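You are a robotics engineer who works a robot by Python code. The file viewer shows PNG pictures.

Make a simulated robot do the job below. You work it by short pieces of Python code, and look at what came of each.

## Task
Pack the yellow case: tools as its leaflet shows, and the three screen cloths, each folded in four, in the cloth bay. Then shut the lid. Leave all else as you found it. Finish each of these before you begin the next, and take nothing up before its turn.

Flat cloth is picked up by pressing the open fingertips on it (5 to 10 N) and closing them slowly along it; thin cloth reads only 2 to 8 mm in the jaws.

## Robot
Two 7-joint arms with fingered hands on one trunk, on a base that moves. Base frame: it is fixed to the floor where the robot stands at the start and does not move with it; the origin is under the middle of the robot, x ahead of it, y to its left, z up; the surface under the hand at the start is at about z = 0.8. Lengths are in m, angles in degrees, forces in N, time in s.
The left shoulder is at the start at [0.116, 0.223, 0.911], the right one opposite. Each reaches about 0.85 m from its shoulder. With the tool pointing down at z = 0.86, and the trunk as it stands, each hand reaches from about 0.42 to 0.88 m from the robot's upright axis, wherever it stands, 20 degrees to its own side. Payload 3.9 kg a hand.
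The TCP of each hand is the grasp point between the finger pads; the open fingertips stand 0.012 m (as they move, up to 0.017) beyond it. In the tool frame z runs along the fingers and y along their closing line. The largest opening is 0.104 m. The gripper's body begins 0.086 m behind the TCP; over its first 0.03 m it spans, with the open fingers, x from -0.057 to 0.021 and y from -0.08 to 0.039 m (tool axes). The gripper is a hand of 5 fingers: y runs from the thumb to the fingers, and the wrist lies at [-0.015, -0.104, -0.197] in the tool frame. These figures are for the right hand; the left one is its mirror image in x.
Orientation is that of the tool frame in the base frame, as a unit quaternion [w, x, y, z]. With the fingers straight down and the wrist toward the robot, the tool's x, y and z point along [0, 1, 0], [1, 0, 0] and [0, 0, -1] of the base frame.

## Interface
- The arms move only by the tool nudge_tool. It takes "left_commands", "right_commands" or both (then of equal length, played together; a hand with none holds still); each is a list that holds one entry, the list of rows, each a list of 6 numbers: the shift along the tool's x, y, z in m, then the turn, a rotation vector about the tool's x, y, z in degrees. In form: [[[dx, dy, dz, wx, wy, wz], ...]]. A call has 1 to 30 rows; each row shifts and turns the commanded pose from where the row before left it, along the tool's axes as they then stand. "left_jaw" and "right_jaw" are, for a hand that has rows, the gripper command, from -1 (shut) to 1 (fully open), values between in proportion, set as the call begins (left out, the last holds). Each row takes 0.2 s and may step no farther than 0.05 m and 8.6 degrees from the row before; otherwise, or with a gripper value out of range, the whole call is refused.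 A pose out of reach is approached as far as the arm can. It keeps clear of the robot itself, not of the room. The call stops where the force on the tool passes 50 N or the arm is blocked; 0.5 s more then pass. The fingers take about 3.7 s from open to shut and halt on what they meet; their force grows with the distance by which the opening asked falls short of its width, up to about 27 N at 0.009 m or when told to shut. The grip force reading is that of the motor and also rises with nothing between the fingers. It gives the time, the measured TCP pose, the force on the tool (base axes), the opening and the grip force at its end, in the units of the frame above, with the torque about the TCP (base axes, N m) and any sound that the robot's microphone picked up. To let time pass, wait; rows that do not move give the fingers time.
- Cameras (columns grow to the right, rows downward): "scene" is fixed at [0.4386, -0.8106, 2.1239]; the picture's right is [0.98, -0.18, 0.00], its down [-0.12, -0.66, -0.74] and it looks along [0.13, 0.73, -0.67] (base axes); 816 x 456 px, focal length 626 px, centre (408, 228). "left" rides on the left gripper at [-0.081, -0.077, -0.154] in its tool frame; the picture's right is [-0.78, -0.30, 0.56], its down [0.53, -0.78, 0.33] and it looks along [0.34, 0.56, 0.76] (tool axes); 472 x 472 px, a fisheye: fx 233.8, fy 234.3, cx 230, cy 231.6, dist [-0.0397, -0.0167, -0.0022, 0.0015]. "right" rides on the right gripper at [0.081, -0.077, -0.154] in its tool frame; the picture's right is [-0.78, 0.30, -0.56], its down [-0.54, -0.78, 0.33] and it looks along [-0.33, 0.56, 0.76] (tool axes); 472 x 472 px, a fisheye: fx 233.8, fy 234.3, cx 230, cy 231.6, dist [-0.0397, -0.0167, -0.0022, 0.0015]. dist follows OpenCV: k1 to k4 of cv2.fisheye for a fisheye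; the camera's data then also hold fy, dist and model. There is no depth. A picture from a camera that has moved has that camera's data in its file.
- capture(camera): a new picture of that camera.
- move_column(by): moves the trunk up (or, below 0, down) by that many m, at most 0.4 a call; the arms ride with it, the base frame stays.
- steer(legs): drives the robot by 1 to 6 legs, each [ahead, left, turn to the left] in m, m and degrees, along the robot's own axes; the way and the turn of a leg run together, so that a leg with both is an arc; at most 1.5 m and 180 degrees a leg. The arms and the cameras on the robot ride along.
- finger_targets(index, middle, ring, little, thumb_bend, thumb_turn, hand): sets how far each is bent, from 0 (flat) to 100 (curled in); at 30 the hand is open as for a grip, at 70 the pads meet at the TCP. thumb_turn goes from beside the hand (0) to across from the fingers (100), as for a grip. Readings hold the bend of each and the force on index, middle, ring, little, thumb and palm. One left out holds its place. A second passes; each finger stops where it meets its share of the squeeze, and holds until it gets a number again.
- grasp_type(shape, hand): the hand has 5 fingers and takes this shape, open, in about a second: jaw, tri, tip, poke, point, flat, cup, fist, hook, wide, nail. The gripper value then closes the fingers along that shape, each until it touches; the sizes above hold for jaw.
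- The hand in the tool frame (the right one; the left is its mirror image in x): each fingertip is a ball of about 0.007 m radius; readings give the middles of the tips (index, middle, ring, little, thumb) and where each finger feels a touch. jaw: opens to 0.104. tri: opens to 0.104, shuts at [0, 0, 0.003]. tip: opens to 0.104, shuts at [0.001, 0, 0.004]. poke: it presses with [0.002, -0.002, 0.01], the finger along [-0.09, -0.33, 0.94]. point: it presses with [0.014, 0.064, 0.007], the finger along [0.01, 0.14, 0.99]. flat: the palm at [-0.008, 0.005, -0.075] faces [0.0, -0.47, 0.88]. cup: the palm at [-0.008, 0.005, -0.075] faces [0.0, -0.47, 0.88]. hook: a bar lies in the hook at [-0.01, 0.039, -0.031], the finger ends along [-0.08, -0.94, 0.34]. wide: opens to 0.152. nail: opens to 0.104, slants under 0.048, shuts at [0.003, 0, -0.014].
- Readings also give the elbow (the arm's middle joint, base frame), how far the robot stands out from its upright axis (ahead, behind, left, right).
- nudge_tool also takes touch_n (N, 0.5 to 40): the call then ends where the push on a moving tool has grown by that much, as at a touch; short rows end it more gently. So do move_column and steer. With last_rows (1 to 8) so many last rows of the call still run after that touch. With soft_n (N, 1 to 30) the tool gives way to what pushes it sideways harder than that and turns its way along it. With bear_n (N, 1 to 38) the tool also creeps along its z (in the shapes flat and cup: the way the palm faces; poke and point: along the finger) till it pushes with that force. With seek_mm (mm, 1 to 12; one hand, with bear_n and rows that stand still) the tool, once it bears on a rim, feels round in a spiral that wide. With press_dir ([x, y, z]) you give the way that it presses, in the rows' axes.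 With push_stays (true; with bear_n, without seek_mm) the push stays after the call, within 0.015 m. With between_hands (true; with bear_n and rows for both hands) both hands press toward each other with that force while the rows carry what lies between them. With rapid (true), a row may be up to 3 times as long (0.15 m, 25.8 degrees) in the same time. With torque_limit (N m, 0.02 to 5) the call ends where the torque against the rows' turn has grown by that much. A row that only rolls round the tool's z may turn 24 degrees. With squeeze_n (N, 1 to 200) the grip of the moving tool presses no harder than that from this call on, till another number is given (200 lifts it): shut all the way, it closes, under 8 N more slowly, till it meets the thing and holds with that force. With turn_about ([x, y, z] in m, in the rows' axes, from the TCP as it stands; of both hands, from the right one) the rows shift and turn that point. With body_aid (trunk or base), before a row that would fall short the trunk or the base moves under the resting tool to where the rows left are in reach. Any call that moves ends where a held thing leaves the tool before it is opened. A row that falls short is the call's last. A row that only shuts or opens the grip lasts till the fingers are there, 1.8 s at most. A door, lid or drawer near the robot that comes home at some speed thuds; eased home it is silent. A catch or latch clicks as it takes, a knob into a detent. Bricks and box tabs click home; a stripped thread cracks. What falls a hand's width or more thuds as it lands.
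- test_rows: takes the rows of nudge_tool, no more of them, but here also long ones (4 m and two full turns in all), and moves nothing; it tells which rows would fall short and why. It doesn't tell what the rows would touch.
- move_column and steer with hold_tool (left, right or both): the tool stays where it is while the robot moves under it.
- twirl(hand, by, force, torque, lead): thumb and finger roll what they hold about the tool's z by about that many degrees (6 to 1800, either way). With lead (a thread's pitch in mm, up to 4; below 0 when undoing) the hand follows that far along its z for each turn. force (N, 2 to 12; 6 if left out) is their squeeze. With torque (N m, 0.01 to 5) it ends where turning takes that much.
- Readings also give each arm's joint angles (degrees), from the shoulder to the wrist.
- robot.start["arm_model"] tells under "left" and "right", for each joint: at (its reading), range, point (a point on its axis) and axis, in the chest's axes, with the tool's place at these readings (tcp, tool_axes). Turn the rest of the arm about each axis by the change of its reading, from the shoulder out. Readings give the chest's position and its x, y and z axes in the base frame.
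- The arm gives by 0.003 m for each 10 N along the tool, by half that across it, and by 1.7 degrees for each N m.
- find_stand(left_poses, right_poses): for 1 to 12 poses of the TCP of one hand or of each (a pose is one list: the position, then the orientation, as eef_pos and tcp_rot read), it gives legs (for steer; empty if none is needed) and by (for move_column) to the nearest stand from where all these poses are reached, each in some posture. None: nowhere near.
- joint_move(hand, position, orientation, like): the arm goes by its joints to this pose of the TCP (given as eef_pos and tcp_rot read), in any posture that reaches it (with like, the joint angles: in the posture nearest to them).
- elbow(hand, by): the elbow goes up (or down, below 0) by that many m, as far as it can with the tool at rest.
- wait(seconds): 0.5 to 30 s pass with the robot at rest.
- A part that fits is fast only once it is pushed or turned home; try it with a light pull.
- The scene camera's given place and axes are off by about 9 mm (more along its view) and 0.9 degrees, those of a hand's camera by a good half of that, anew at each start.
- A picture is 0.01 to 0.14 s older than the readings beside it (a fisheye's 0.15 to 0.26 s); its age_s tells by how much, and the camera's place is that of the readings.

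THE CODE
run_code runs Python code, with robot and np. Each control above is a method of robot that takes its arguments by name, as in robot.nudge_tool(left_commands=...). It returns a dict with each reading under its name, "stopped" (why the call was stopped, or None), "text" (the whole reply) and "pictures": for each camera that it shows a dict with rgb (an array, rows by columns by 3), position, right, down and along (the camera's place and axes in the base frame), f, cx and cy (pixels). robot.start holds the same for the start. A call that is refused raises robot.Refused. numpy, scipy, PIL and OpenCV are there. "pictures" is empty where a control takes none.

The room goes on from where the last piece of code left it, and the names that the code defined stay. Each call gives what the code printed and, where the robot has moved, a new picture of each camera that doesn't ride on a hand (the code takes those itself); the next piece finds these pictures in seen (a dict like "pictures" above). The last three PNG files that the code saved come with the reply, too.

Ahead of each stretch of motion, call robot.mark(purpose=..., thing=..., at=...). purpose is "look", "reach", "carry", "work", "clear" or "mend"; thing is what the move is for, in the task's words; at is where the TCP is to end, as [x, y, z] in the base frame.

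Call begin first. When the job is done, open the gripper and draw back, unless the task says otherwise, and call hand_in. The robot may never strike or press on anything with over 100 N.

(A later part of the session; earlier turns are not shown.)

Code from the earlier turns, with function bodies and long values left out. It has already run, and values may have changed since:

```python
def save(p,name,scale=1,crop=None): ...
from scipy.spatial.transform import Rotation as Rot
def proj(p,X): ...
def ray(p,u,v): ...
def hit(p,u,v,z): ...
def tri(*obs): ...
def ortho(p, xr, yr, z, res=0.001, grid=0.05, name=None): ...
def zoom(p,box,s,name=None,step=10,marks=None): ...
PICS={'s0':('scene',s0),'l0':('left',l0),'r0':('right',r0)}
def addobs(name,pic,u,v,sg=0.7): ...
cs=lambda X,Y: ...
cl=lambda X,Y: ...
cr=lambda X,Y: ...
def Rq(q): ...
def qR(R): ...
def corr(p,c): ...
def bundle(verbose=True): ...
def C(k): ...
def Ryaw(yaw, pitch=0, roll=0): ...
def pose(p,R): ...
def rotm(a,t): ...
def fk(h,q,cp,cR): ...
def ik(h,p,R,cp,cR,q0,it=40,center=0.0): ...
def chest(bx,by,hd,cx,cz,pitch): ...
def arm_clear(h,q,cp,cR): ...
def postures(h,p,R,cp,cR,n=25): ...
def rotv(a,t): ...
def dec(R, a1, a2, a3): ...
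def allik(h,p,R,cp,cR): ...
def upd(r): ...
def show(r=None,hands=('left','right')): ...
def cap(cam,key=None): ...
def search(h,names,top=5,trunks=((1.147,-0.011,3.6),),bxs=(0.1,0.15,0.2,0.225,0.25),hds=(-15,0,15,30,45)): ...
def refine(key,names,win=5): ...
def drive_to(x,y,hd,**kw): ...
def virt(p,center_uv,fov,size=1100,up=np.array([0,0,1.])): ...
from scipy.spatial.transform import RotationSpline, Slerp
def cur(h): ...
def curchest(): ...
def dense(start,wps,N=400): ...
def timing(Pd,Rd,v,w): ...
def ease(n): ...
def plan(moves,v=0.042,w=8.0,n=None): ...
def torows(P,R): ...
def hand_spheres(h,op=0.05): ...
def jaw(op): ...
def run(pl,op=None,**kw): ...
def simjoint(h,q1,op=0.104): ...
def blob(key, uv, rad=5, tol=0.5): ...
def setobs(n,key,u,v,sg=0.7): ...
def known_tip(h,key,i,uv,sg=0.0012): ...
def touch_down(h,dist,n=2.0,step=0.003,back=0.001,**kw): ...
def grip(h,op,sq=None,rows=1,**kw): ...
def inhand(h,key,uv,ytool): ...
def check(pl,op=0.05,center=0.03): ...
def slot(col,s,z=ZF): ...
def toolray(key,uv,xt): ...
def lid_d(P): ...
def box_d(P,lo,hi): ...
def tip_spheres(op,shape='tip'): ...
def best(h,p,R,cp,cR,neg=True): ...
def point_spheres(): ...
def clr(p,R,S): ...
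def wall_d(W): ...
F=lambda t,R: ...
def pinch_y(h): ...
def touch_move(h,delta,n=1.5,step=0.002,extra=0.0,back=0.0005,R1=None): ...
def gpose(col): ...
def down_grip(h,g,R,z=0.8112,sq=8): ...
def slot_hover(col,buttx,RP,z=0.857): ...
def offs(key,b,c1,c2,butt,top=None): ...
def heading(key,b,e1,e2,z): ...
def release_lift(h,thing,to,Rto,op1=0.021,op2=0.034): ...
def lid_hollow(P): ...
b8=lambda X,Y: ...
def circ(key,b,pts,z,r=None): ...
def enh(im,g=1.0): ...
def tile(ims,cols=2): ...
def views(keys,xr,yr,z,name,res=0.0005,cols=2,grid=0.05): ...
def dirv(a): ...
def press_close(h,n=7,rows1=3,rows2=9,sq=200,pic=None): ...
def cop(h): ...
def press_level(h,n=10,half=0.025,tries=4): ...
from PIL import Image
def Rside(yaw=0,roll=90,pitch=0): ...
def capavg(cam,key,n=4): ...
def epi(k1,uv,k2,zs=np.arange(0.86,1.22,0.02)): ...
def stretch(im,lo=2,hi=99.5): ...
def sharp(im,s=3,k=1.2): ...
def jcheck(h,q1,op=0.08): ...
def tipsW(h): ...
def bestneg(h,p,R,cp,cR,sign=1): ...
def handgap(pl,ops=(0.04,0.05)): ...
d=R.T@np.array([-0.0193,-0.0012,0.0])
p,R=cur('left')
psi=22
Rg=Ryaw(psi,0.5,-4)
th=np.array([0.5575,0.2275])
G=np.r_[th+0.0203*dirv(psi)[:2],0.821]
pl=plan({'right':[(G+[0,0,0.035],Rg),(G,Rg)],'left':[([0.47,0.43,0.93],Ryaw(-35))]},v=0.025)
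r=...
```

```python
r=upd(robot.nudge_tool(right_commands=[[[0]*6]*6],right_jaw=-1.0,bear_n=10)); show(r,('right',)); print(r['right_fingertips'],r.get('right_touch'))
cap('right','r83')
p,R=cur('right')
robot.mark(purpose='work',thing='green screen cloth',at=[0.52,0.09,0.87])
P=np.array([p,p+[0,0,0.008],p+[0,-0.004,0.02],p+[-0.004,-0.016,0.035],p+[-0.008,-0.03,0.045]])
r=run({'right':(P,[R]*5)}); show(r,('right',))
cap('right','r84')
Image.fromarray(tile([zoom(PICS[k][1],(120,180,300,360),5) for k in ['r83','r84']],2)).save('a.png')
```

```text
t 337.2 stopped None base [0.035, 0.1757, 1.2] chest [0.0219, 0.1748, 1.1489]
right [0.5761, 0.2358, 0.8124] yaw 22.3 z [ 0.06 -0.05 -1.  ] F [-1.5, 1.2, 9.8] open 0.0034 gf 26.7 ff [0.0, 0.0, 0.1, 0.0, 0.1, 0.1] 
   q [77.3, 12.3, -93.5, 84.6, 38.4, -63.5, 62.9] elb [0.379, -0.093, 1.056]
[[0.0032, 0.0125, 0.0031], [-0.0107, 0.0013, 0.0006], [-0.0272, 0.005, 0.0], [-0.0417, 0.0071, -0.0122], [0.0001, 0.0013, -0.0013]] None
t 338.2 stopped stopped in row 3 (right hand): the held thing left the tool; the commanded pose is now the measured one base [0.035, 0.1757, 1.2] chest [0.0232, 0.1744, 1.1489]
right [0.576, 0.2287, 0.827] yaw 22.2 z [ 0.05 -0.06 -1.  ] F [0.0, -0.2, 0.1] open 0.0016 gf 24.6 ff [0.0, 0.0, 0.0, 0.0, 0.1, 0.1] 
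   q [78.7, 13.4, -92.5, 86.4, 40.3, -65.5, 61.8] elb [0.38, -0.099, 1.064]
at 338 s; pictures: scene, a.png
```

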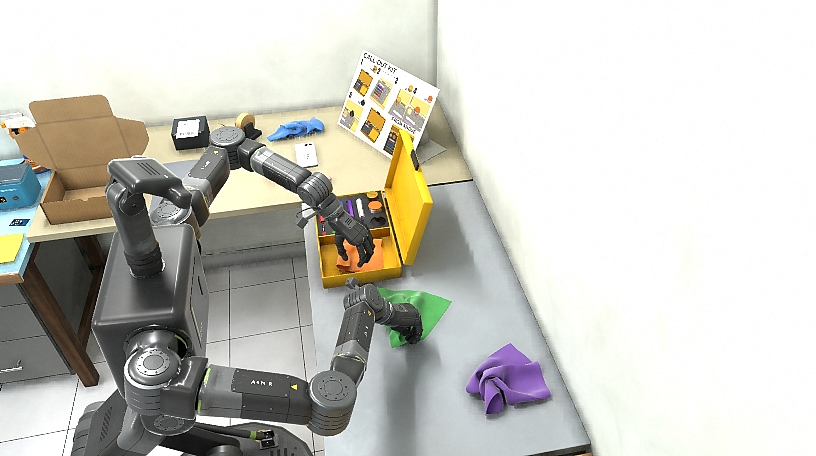

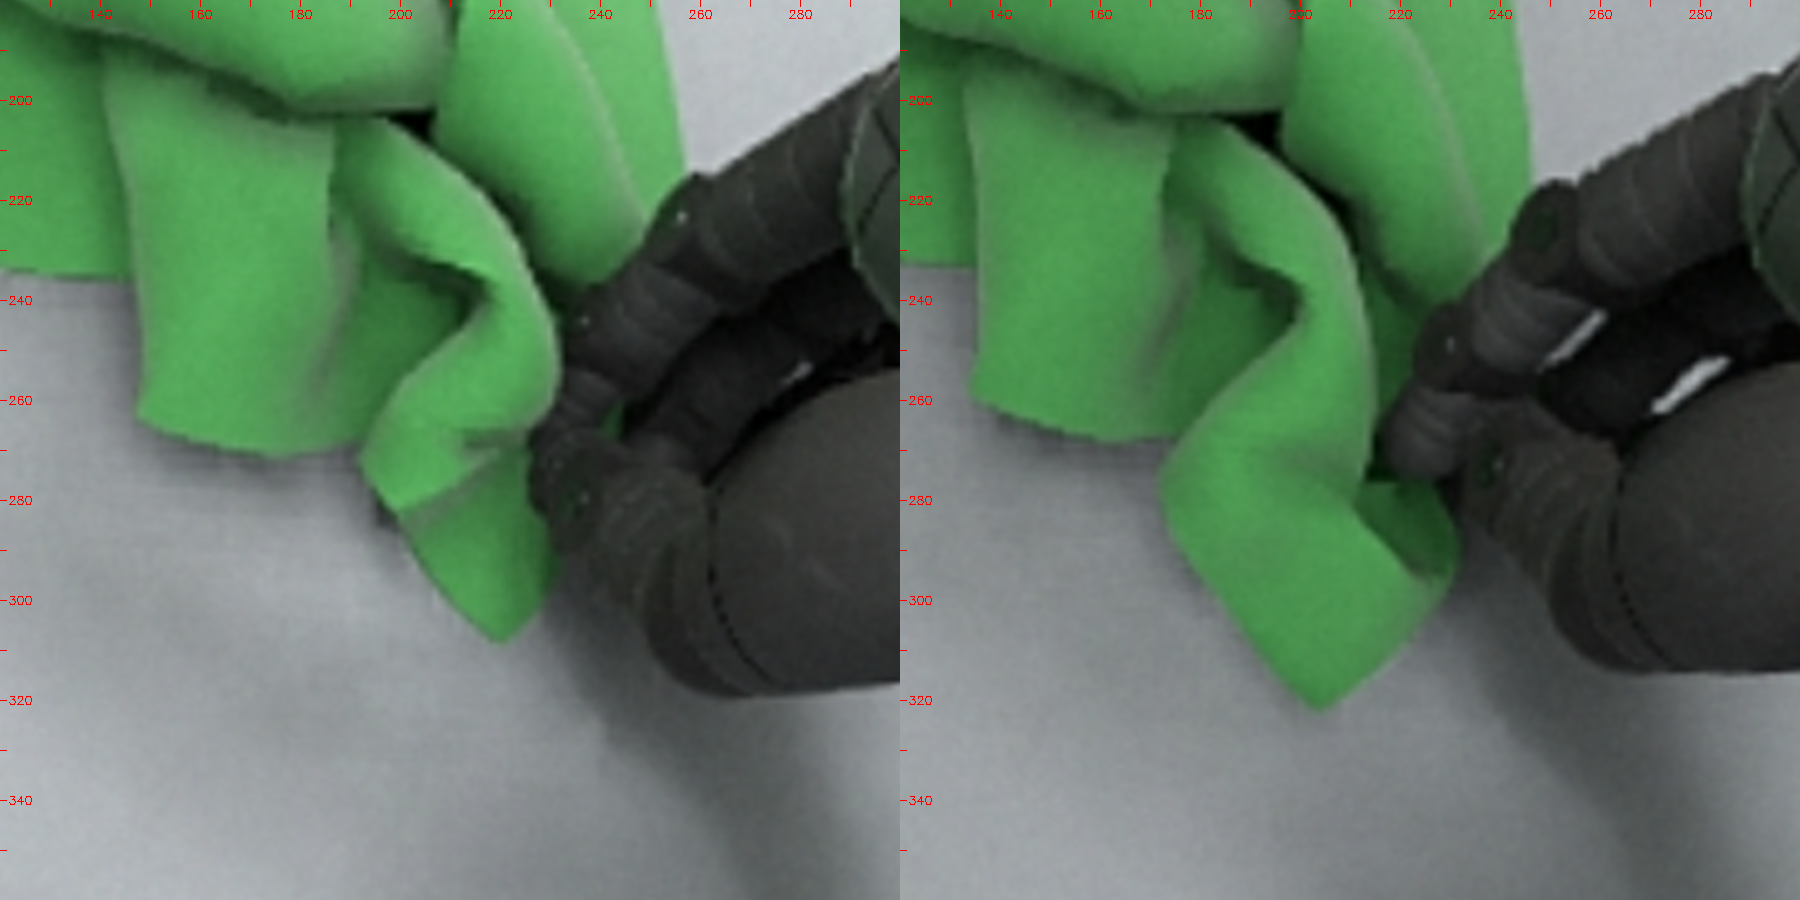

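```python
capavg('left','l34',4); capavg('right','r85',4); capavg('scene','s29',2)
X0=np.array([0.56,0.235,0.81])
Image.fromarray(tile([sharp(stretch(zoom(PICS['r85'][1],(150,220,270,340),7.5),1,99.9),5,0.8),sharp(stretch(zoom(PICS['l34'][1],(*(proj(C('l34'),X0)-30),*(proj(C('l34'),X0)+30)),15),1,99.9),9,0.8)],2)).save('a.png')
zoom(PICS['s29'][1],(375,305,435,360),15,'b.png')
views(['r85','l34','s29'],(0.51,0.63),(0.18,0.31),0.803,'c.png',res=0.00022,cols=3,grid=0.02)
```

```text
at 338 s; pictures: a.png, b.png, c.png
```

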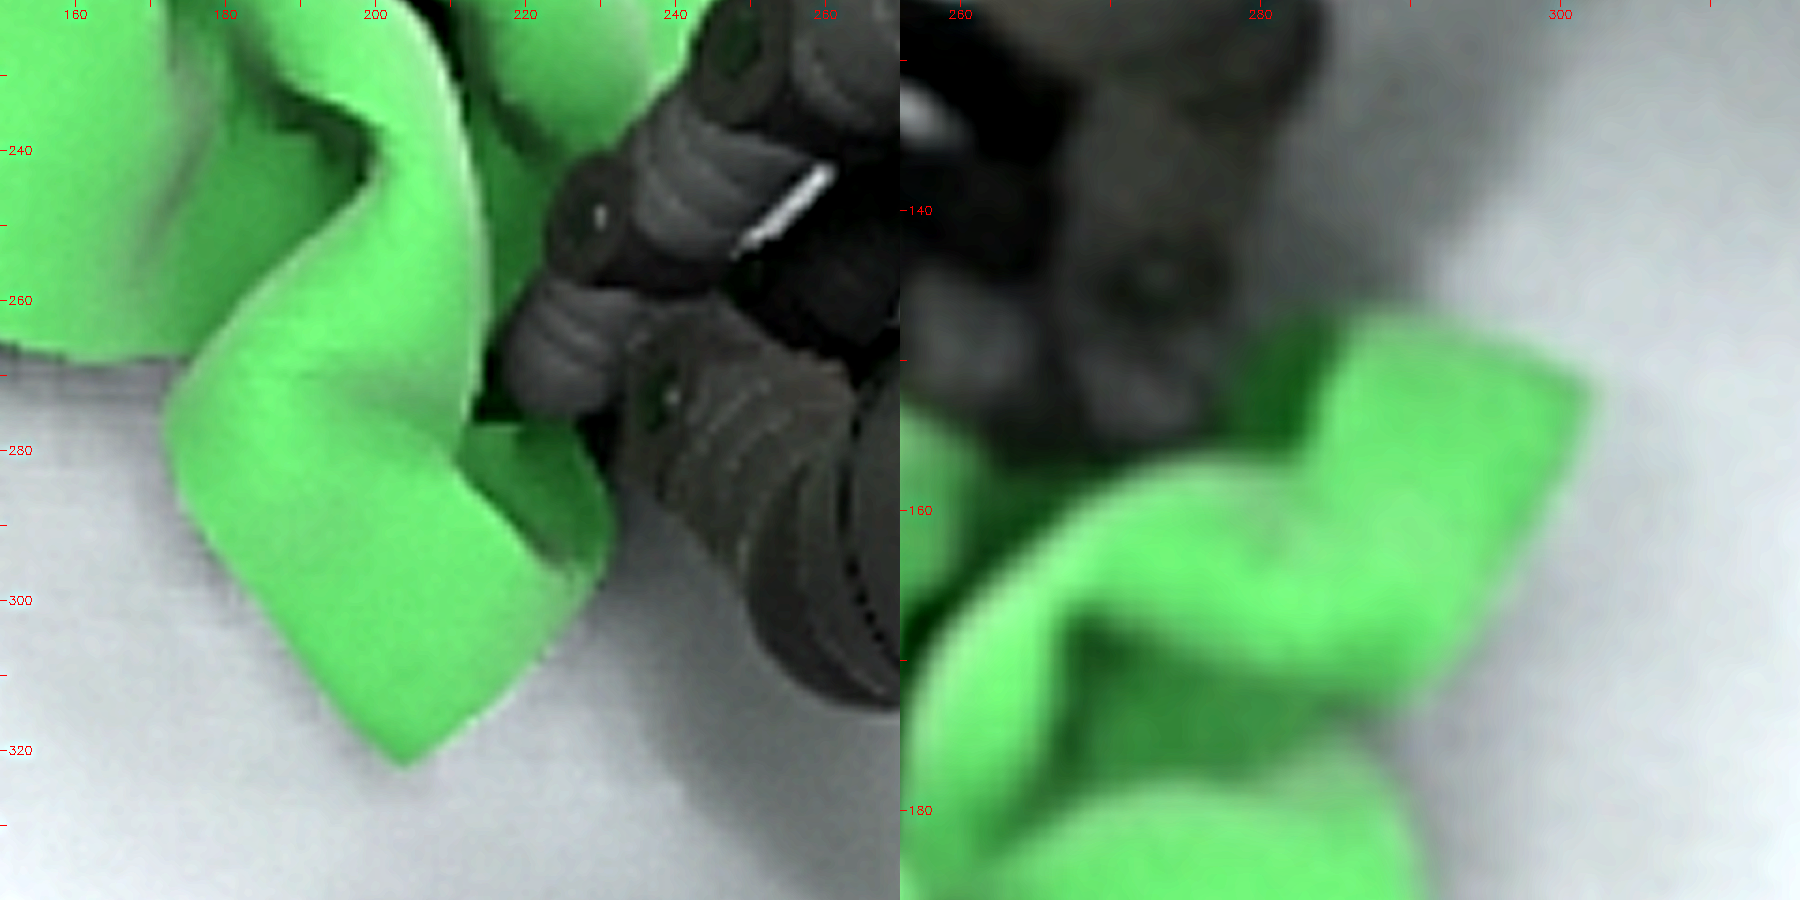

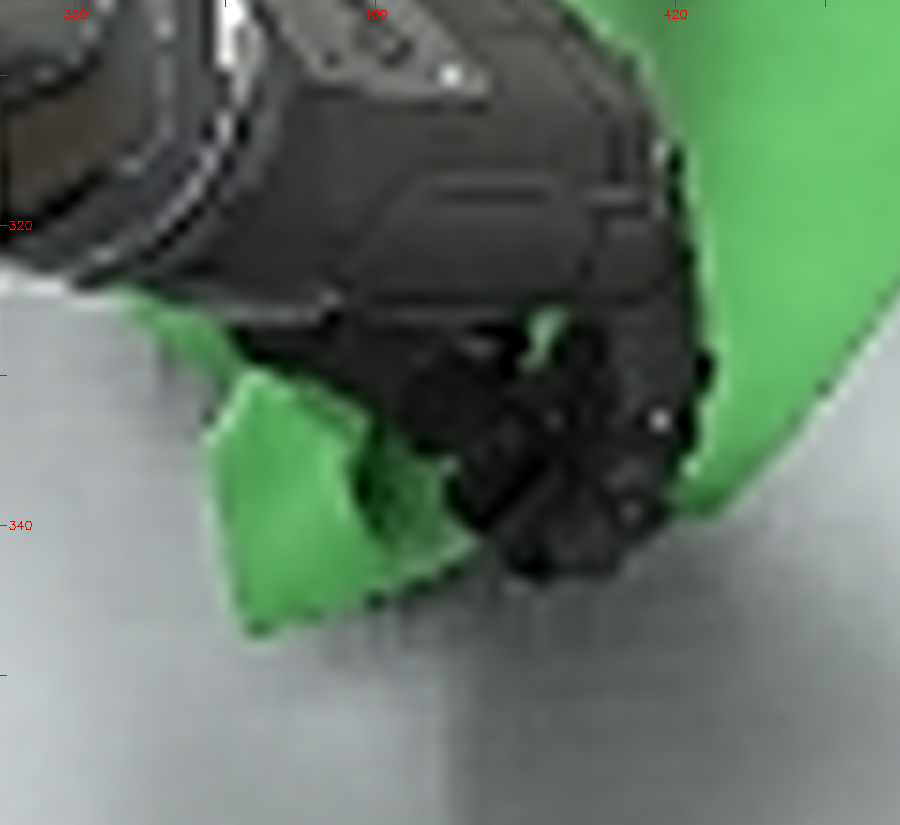

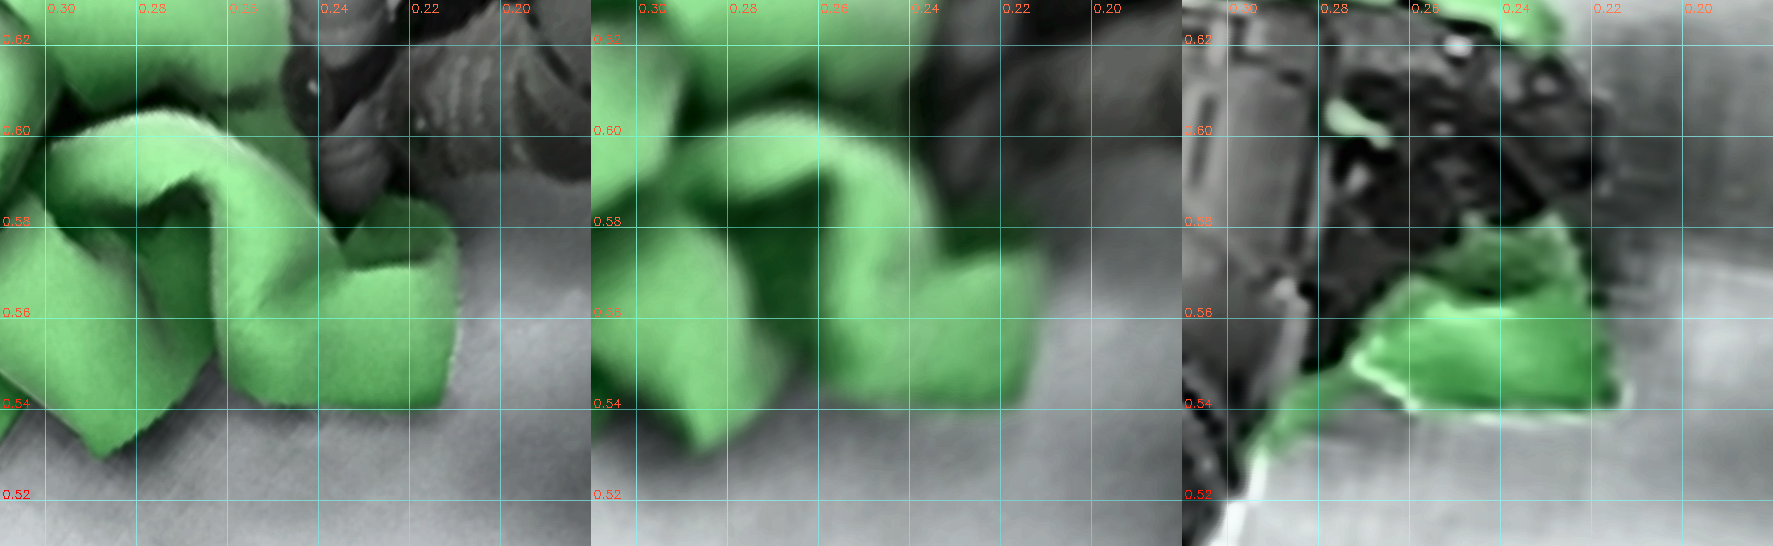

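```python
psi=7; Rg=Ryaw(psi,-0.3,0); th=np.array([0.5475,0.2355]); G=np.r_[th+0.026*dirv(psi)[:2],0.819]
robot.mark(purpose='mend',thing='green screen cloth',at=[float(G[0]),float(G[1]),0.812])
p,R=cur('right')
P=[p,p+[0,0.001,0.008],p+[-0.001,0.003,0.016],p+[-0.002,0.005,0.02],G+[0,-0.002,0.028],G+[0,0,0.026],G+[0,0,0.02],G+[0,0,0.011],G+[0,0,0.004],G]
Rs=Slerp([0,5,9],Rot.from_matrix([R,Rg,Rg]))(np.arange(10)).as_matrix()
pl={'right':(np.array(P),Rs)}
print(handgap({'right':pl['right'],'left':([cur('left')[0]]*10,[cur('left')[1]]*10)}).round(2))
if check(pl,0.04):
    r=run(pl,op={'right':0.038}); print(r['right_fingertips'])
    r=press_level('right',10,0.026,tries=2); show(r,('right',)); print(r['right_fingertips'],r.get('right_touch'))
    capavg('left','l35',2); capavg('right','r86',2)
    Image.fromarray(tile([zoom(PICS['r86'][1],(150,210,290,350),6.5),sharp(virt(C('l35'),proj(C('l35'),G),22,910),8,0.8)],2)).save('a.png')
```

```text
[0.09 0.08 0.08 0.07 0.07 0.06 0.06 0.06 0.06 0.06]
right rows 9 ok True jmargin 33 arm-lid 0.230 hand-lid 0.197 (row 9) zmin 0.807 wall 0.309 elbz 1.04 q [74.0, 10.0, -88.0, 84.0, 36.0, -75.0, 74.0] elb [ 0.37 -0.08  1.04]
test: every row is in reach
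[[0.0063, 0.0262, 0.0038], [-0.0113, 0.026, 0.0041], [-0.0281, 0.0265, -0.0006], [-0.0432, 0.0287, -0.0117], [-0.0003, -0.0271, 0.0034]]
cop y -0.003 x -0.000 F 9.0 [0.5743 0.2393 0.8131]
t 341.4 stopped None base [0.035, 0.1756, 1.2] chest [0.0222, 0.1746, 1.149]
right [0.5743, 0.2393, 0.8131] yaw 6.9 z [ 0.01  0.   -1.  ] F [-0.2, -1.1, 9.0] open 0.0372 gf 0.1 ff [0.0, 0.0, 0.0, 0.0, 0.0, 0.0] 
   q [74.9, 9.2, -89.9, 82.7, 35.8, -72.9, 75.8] elb [0.376, -0.076, 1.043]
[[0.0063, 0.0262, 0.0038], [-0.0104, 0.0256, 0.003], [-0.0281, 0.0265, -0.0006], [-0.0432, 0.0287, -0.0117], [-0.0003, -0.0271, 0.0034]] None
at 341 s; pictures: scene, a.png
```

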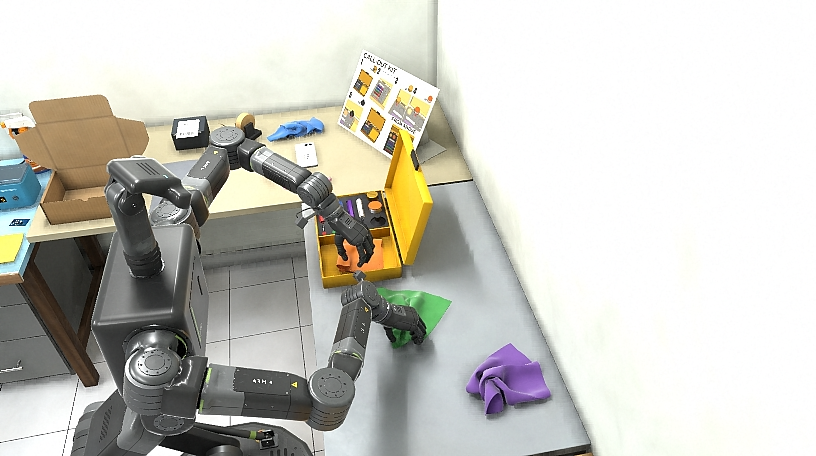

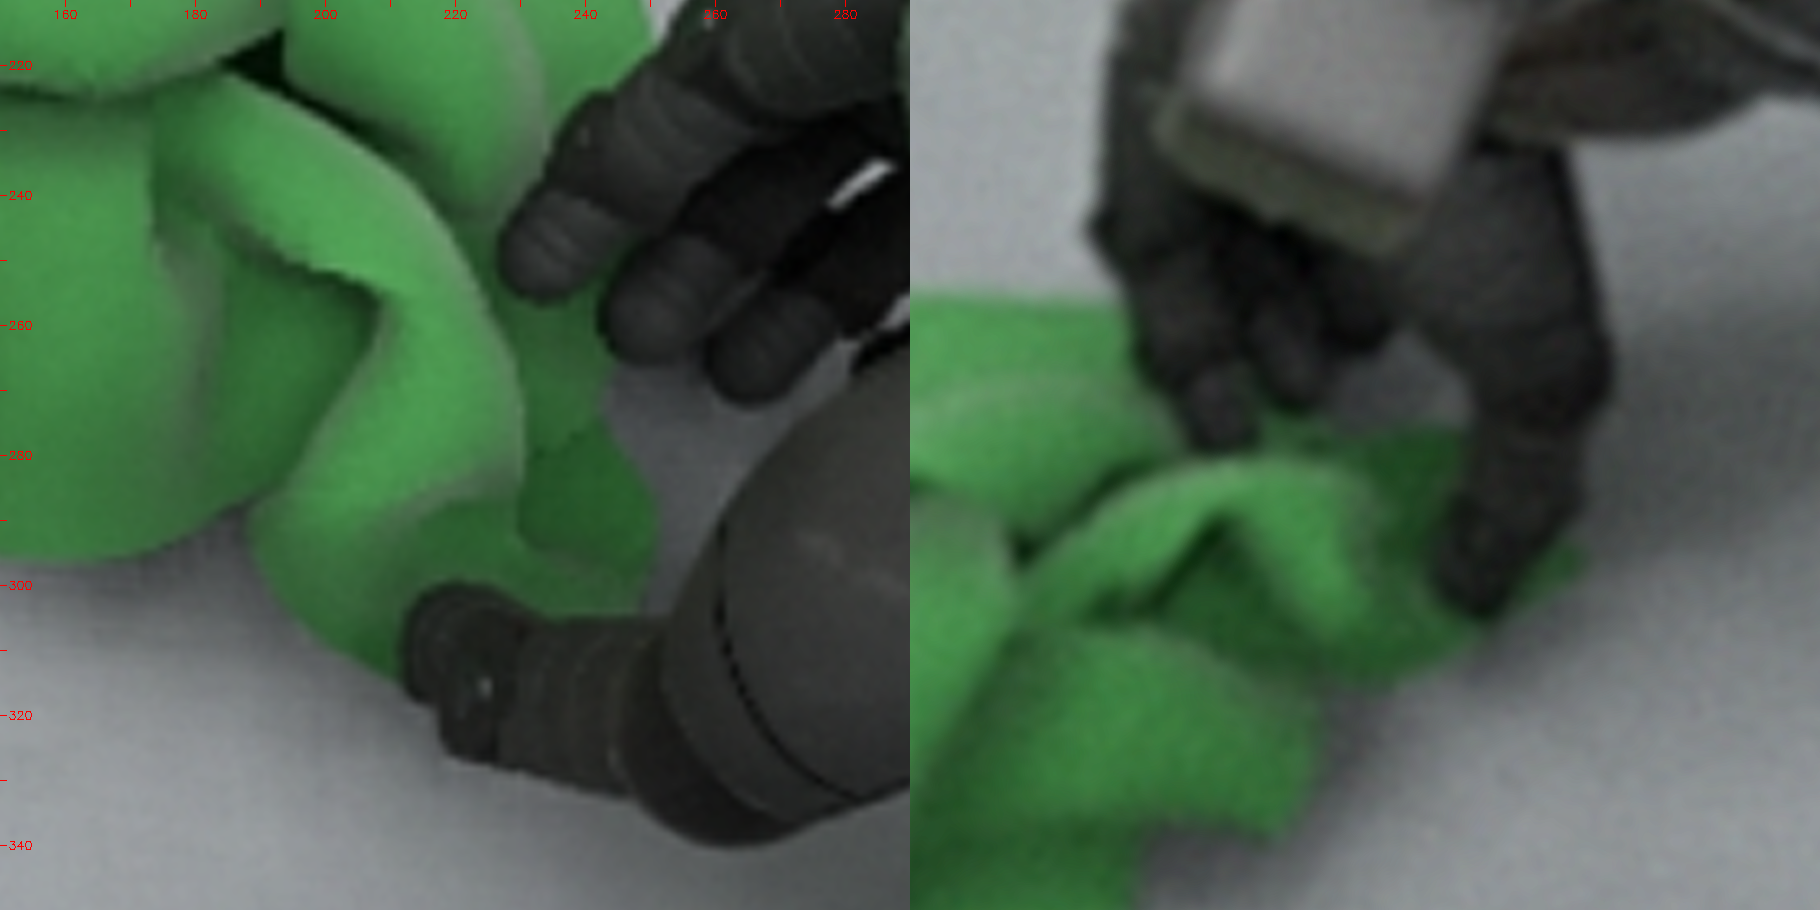

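```python
robot.mark(purpose='work',thing='green screen cloth',at=[0.545,0.115,0.815])
p,R=cur('right'); R2=R@Rot.from_euler('x',-9,degrees=True).as_matrix()
d=R2.T@np.array([-0.0042,-0.0165,0.0])
rows=[[0,0,0,-4.5,0,0]]*2+[list(map(float,d*0.5))+[0,0,0]]+[list(map(float,d))+[0,0,0]]*7
r=upd(robot.nudge_tool(right_commands=[rows],bear_n=7,turn_about=[0,-0.027,0.011])); show(r,('right',)); print(cop('right'))
capavg('left','l36',2); capavg('right','r87',2); cap('scene','s30')
views(['r87','l36'],(0.44,0.76),(0.06,0.45),0.803,'a.png',res=0.00042,cols=2)
Image.fromarray(tile([zoom(PICS['r87'][1],(60,130,330,370),3.5),zoom(PICS['s30'][1],(350,275,470,385),7.6)],2)).save('b.png')
```

```text
t 344.0 stopped None base [0.035, 0.1757, 1.2] chest [0.0221, 0.1743, 1.1489]
right [0.5406, 0.1172, 0.8172] yaw 7.1 z [ 0.16  0.03 -0.99] F [0.8, 1.5, 11.3] open 0.0385 gf 0.0 ff [0.0, 0.0, 0.1, 0.0, 0.1, 0.1] 
   q [70.6, 33.2, -91.1, 109.4, 21.4, -72.3, 82.0] elb [0.332, -0.207, 1.036]
(np.float64(-0.03244387605586028), np.float64(0.0026382480280356885), np.float64(10.989970541590758))
at 344 s; pictures: scene, a.png, b.png
```

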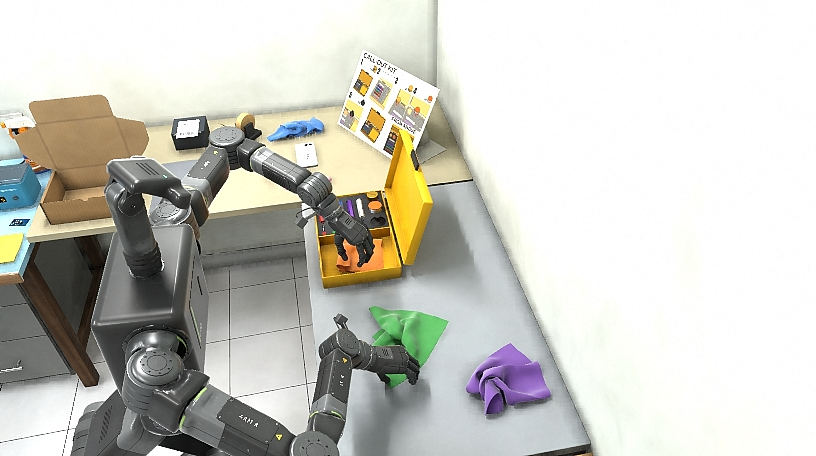

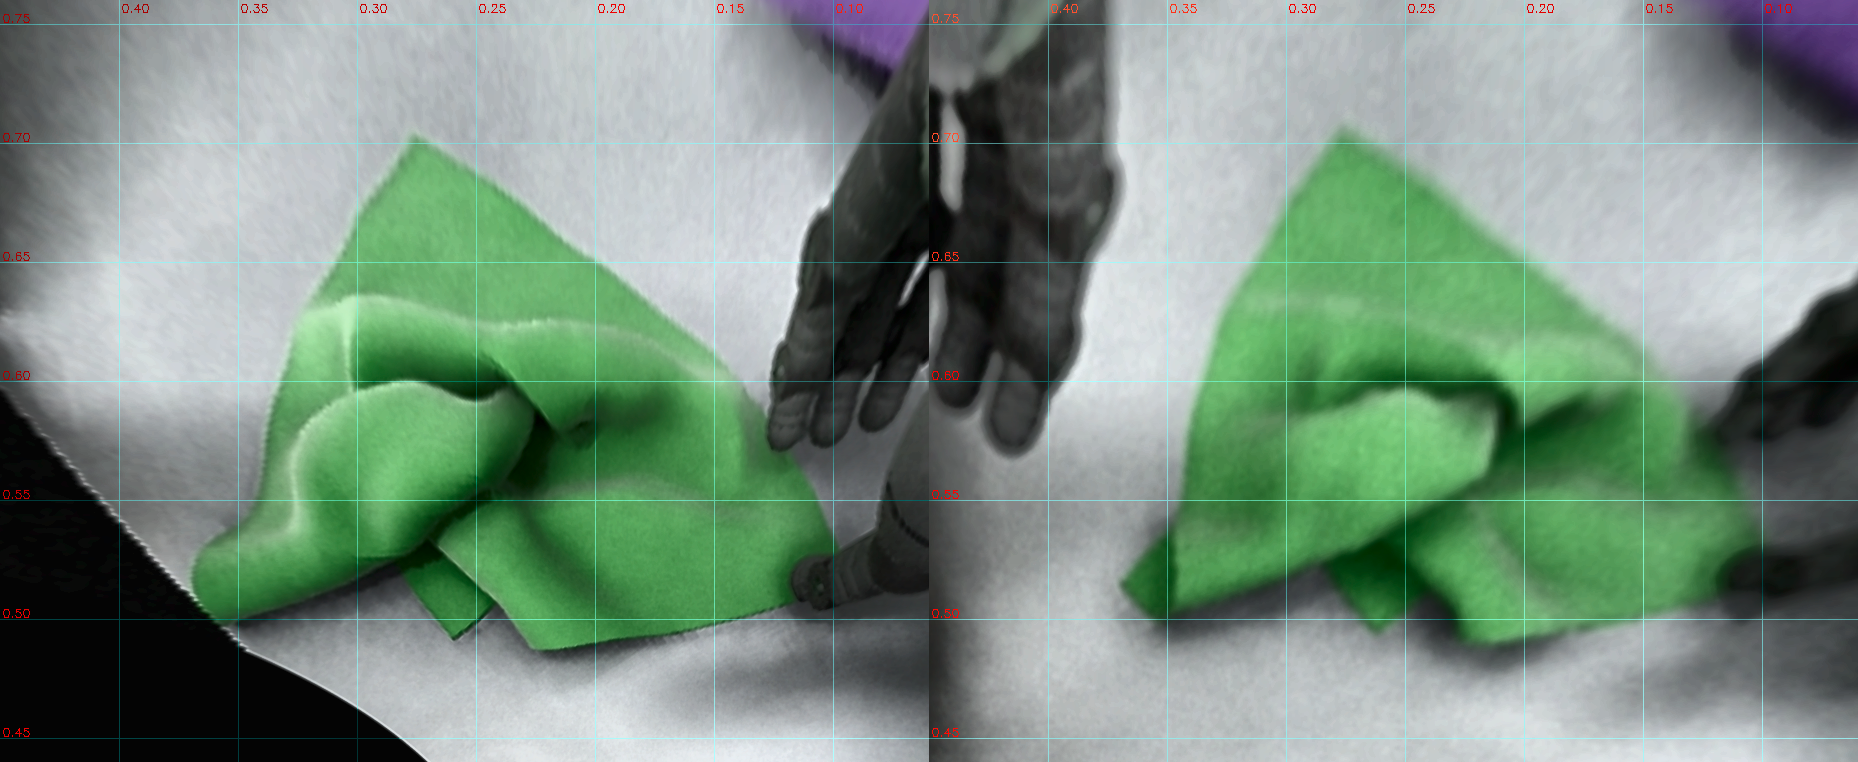

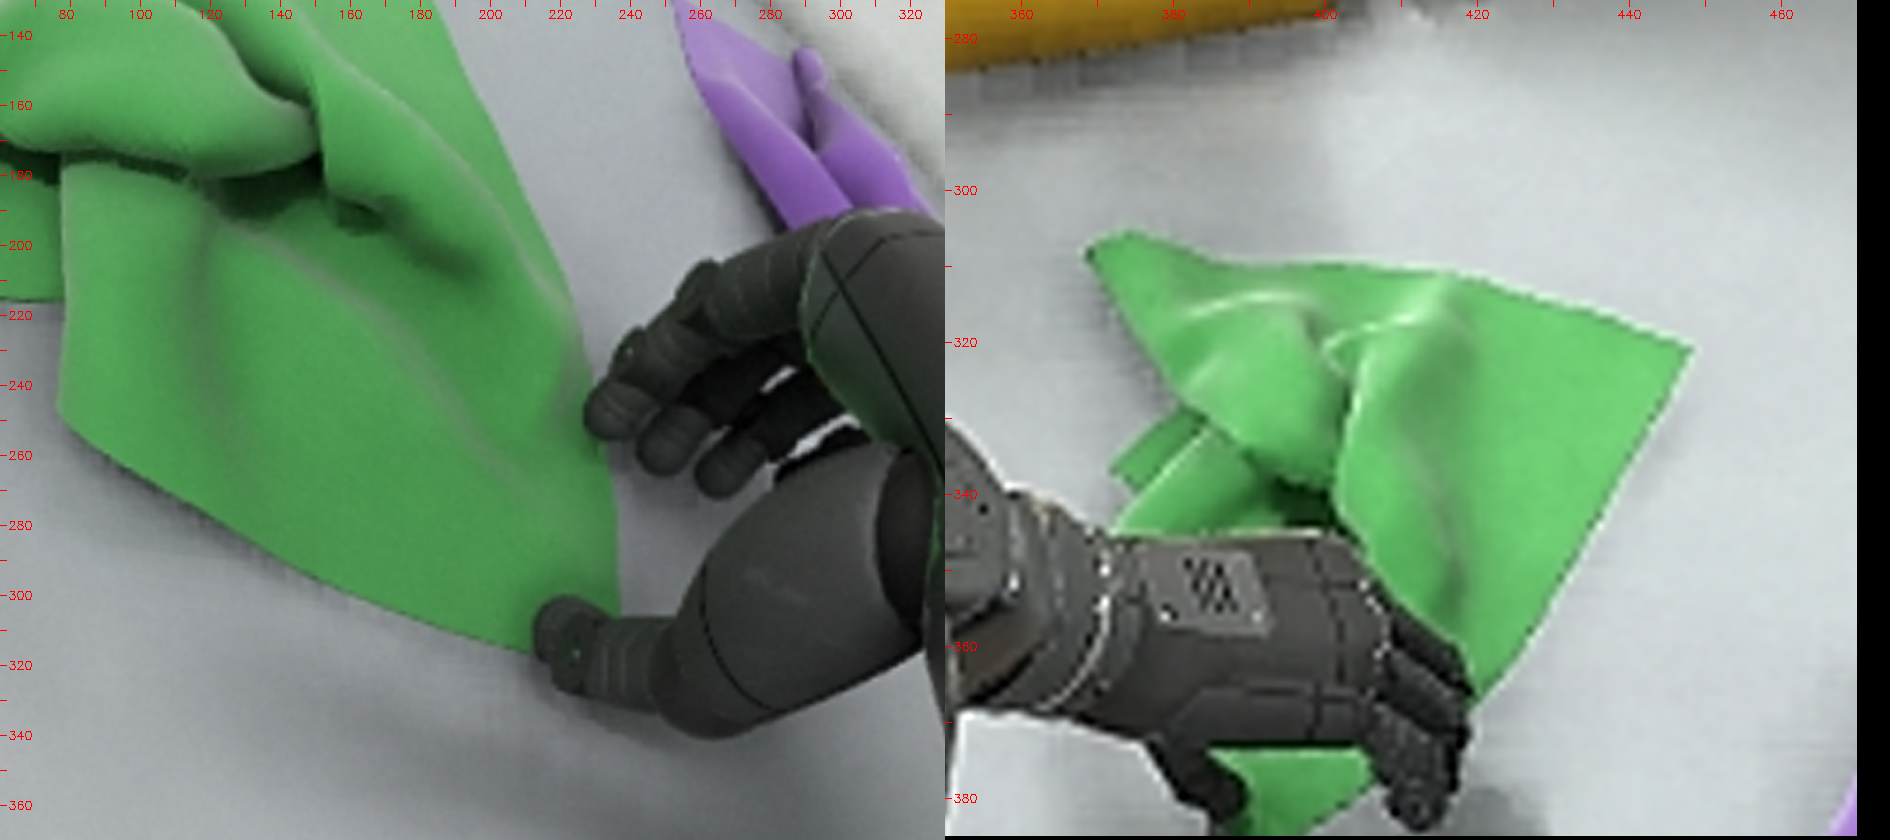

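```python
def press2(hs,n=10,half=0.025,tries=3):
    r=upd(robot.nudge_tool(**{h+'_commands':[[[0]*6]*3] for h in hs},bear_n=n))
    for k in range(tries):
        w={}
        for h in hs:
            y,x,f=cop(h); print(h,'cop y %.3f x %.3f F %.1f'%(y,x,f),cur(h)[0])
            w[h]=0.0 if abs(y)<0.45*half else float(np.clip(-y/half,-1,1))*0.9
        if not any(w.values()): break
        r=upd(robot.nudge_tool(**{h+'_commands':[[[0,0,0,w[h],0,0],[0]*6,[0]*6]] for h in hs},bear_n=n))
    return r
GR=np.array([0.543,0.1314,0.818]); RR=Ryaw(38,-0.3); GL=np.array([0.658,0.2765,0.818]); RL=Ryaw(-28,-0.3)
p,R=cur('right')
pl=plan({'right':[(p+[0,0.002,0.016],R),(GR+[0,0,0.018],RR),(GR,RR)],'left':[([0.56,0.345,0.90],Ryaw(-30)),(GL+[-0.012,0.005,0.035],RL),(GL,RL)]},v=0.028)
print(handgap(pl).round(2))
if check(pl,0.04):
    robot.mark(purpose='reach',thing='green screen cloth',at=[0.658,0.2765,0.812])
    r=run(pl,op=0.036)
    r=press2(('left','right')); show(r); print(r['left_fingertips'],r['right_fingertips'])
    capavg('left','l37',2); capavg('right','r88',2)
    Image.fromarray(tile([zoom(PICS['l37'][1],(170,200,320,350),6),zoom(PICS['r88'][1],(150,200,300,350),6)],2)).save('a.png')
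```

```text
[0.19 0.19 0.16 0.14 0.13 0.11 0.1  0.1  0.1  0.09 0.09 0.08 0.08]
right rows 12 ok True jmargin 33 arm-lid 0.354 hand-lid 0.294 (row 12) zmin 0.801 wall 0.335 elbz 1.03 q [75.0, 35.0, -89.0, 100.0, 51.0, -52.0, 38.0] elb [ 0.33 -0.22  1.06]
left rows 12 ok True jmargin 24 arm-lid 0.105 hand-lid 0.079 (row 4) zmin 0.806 wall 0.223 elbz 1.07 q [79.0, 27.0, -90.0, 72.0, 65.0, -45.0, 24.0] elb [0.34 0.53 1.07]
test: every row is in reach
left cop y -0.015 x 0.002 F 11.0 [0.6594 0.2747 0.8124]
right cop y -0.008 x -0.001 F 9.9 [0.5427 0.1286 0.8123]
left cop y 0.026 x -0.011 F 9.0 [0.661  0.274  0.8116]
right cop y -0.018 x 0.002 F 9.5 [0.543  0.1286 0.8125]
left cop y 0.015 x -0.006 F 9.5 [0.661  0.2741 0.812 ]
right cop y 0.005 x 0.000 F 9.2 [0.5433 0.1287 0.8123]
t 352.1 stopped None base [0.035, 0.1757, 1.2] chest [0.022, 0.1726, 1.1482]
left [0.6596, 0.2746, 0.8122] yaw -28.0 z [ 0.02 -0.01 -1.  ] F [0.8, -0.3, 9.4] open 0.0283 gf 0.6 ff [0.1, 0.0, 0.0, 0.1, 1.9, 0.0] 
   q [82.7, 26.7, -97.8, 71.6, 67.9, -39.1, 26.7] elb [0.35, 0.532, 1.087]
right [0.5435, 0.1284, 0.8123] yaw 37.9 z [ 0.   -0.01 -1.  ] F [-1.1, 0.2, 10.8] open 0.0369 gf 0.1 ff [0.0, 0.0, 0.0, 0.0, 0.1, 0.0] 
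   q [79.6, 34.5, -96.2, 99.4, 51.9, -48.0, 41.6] elb [0.342, -0.213, 1.077]
[[-0.0058, 0.0206, 0.0035], [0.0113, 0.0218, 0.0037], [0.0273, 0.0156, 0.0015], [0.0429, 0.0182, -0.012], [0.0001, -0.0188, 0.0016]] [[0.006, 0.0249, 0.0034], [-0.0104, 0.0246, 0.0039], [-0.027, 0.0248, -0.0001], [-0.0434, 0.0277, -0.012], [0.0, -0.0253, 0.0029]]
at 352 s; pictures: scene, a.png
```

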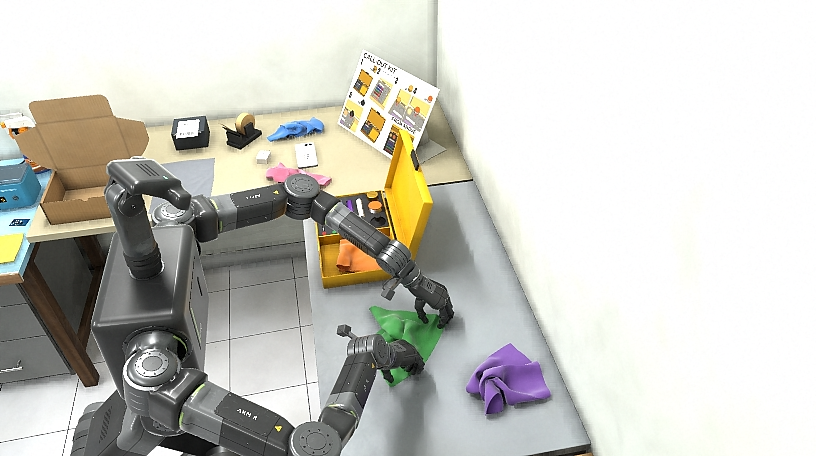

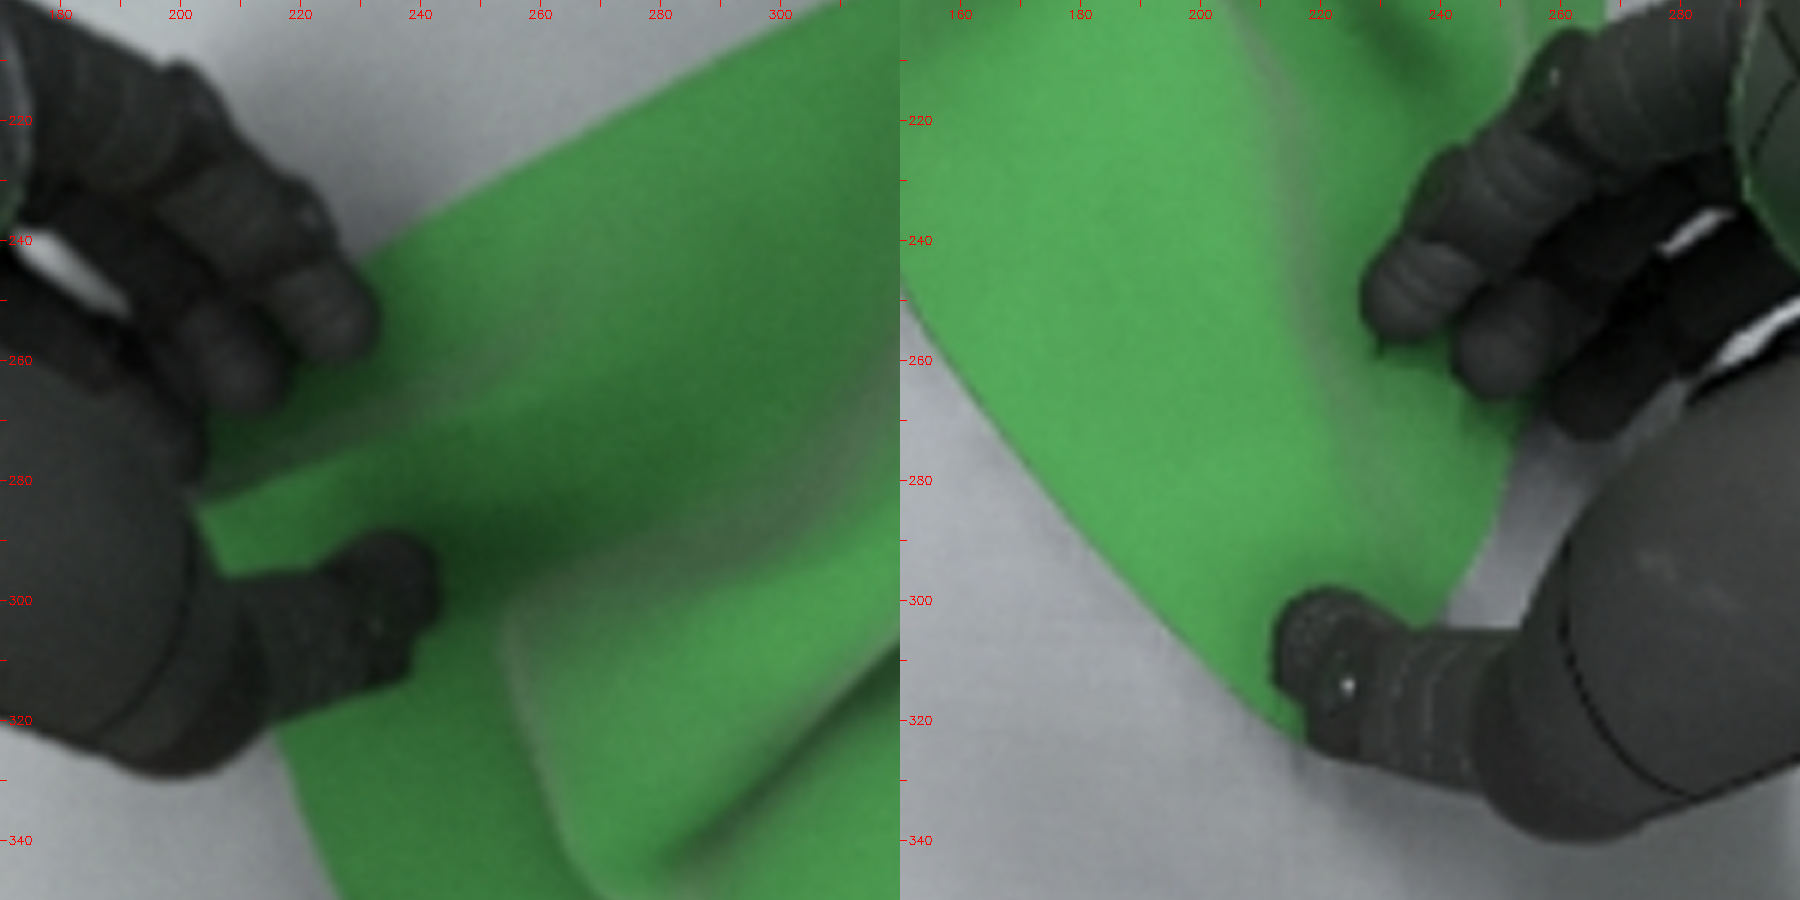

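```python
r=upd(robot.nudge_tool(left_commands=[[[0]*6]*7],right_commands=[[[0]*6]*7],left_jaw=-1.0,right_jaw=-1.0,bear_n=10)); show(r); print(r['left_fingertips'],r['right_fingertips'])
cap('left','l38'); cap('right','r89')
robot.mark(purpose='work',thing='green screen cloth',at=[0.57,0.26,1.1])
pl={}
for h in ('left','right'):
    p,R=cur(h); pl[h]=(np.array([p+[0,0,z] for z in (0,0.007,0.018,0.033,0.05)]),[R]*5)
r=run(pl); show(r)
cap('left','l39'); cap('right','r90')
Image.fromarray(tile([zoom(PICS['l38'][1],(170,200,320,350),3),zoom(PICS['r89'][1],(150,200,300,350),3),zoom(PICS['l39'][1],(170,200,320,350),3),zoom(PICS['r90'][1],(150,200,300,350),3)],4)).save('a.png')
```

```text
t 355.5 stopped None base [0.035, 0.1757, 1.2] chest [0.0218, 0.1725, 1.1482]
left [0.6596, 0.274, 0.8119] yaw -28.0 z [ 0.03 -0.02 -1.  ] F [-0.8, 0.5, 9.9] open 0.0047 gf 26.8 ff [0.0, 0.0, 0.0, 0.0, 0.0, 0.1] 
   q [82.4, 26.8, -97.6, 71.8, 67.5, -38.7, 26.9] elb [0.35, 0.533, 1.086]
right [0.5436, 0.128, 0.8133] yaw 37.9 z [ 0.   -0.01 -1.  ] F [-1.2, -1.1, 10.8] open 0.0 gf 27.3 ff [0.0, 0.0, 0.0, 0.0, 0.1, 0.0] 
   q [79.7, 34.5, -96.2, 99.4, 52.1, -48.2, 41.5] elb [0.343, -0.213, 1.077]
[[-0.0059, 0.0089, 0.0043], [0.0102, 0.0091, 0.0033], [0.0269, 0.004, 0.0014], [0.0423, 0.0064, -0.0121], [0.0011, -0.0008, -0.0008]] [[0.0075, 0.0039, 0.0052], [-0.0101, 0.0062, 0.0052], [-0.0286, -0.0003, -0.0007], [-0.0429, 0.0019, -0.0125], [-0.0005, -0.0072, 0.0049]]
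t 357.5 stopped None base [0.035, 0.1757, 1.2] chest [0.0247, 0.1728, 1.1482]
left [0.6592, 0.2758, 0.8545] yaw -28.0 z [ 0.02 -0.01 -1.  ] F [-0.5, -0.2, -0.9] open 0.0026 gf 27.6 ff [0.0, 0.0, 0.1, 0.0, 0.0, 0.0] 
   q [86.2, 28.6, -95.6, 75.5, 69.7, -44.1, 26.6] elb [0.349, 0.542, 1.107]
right [0.5428, 0.1291, 0.8582] yaw 37.9 z [-0.01 -0.01 -1.  ] F [0.1, 0.2, 0.2] open 0.0 gf 27.3 ff [0.0, 0.0, 0.0, 0.0, 0.1, 0.0] 
   q [84.0, 35.6, -93.6, 102.9, 57.3, -53.0, 40.3] elb [0.344, -0.2181, 1.099]
at 357 s; pictures: scene, a.png
```

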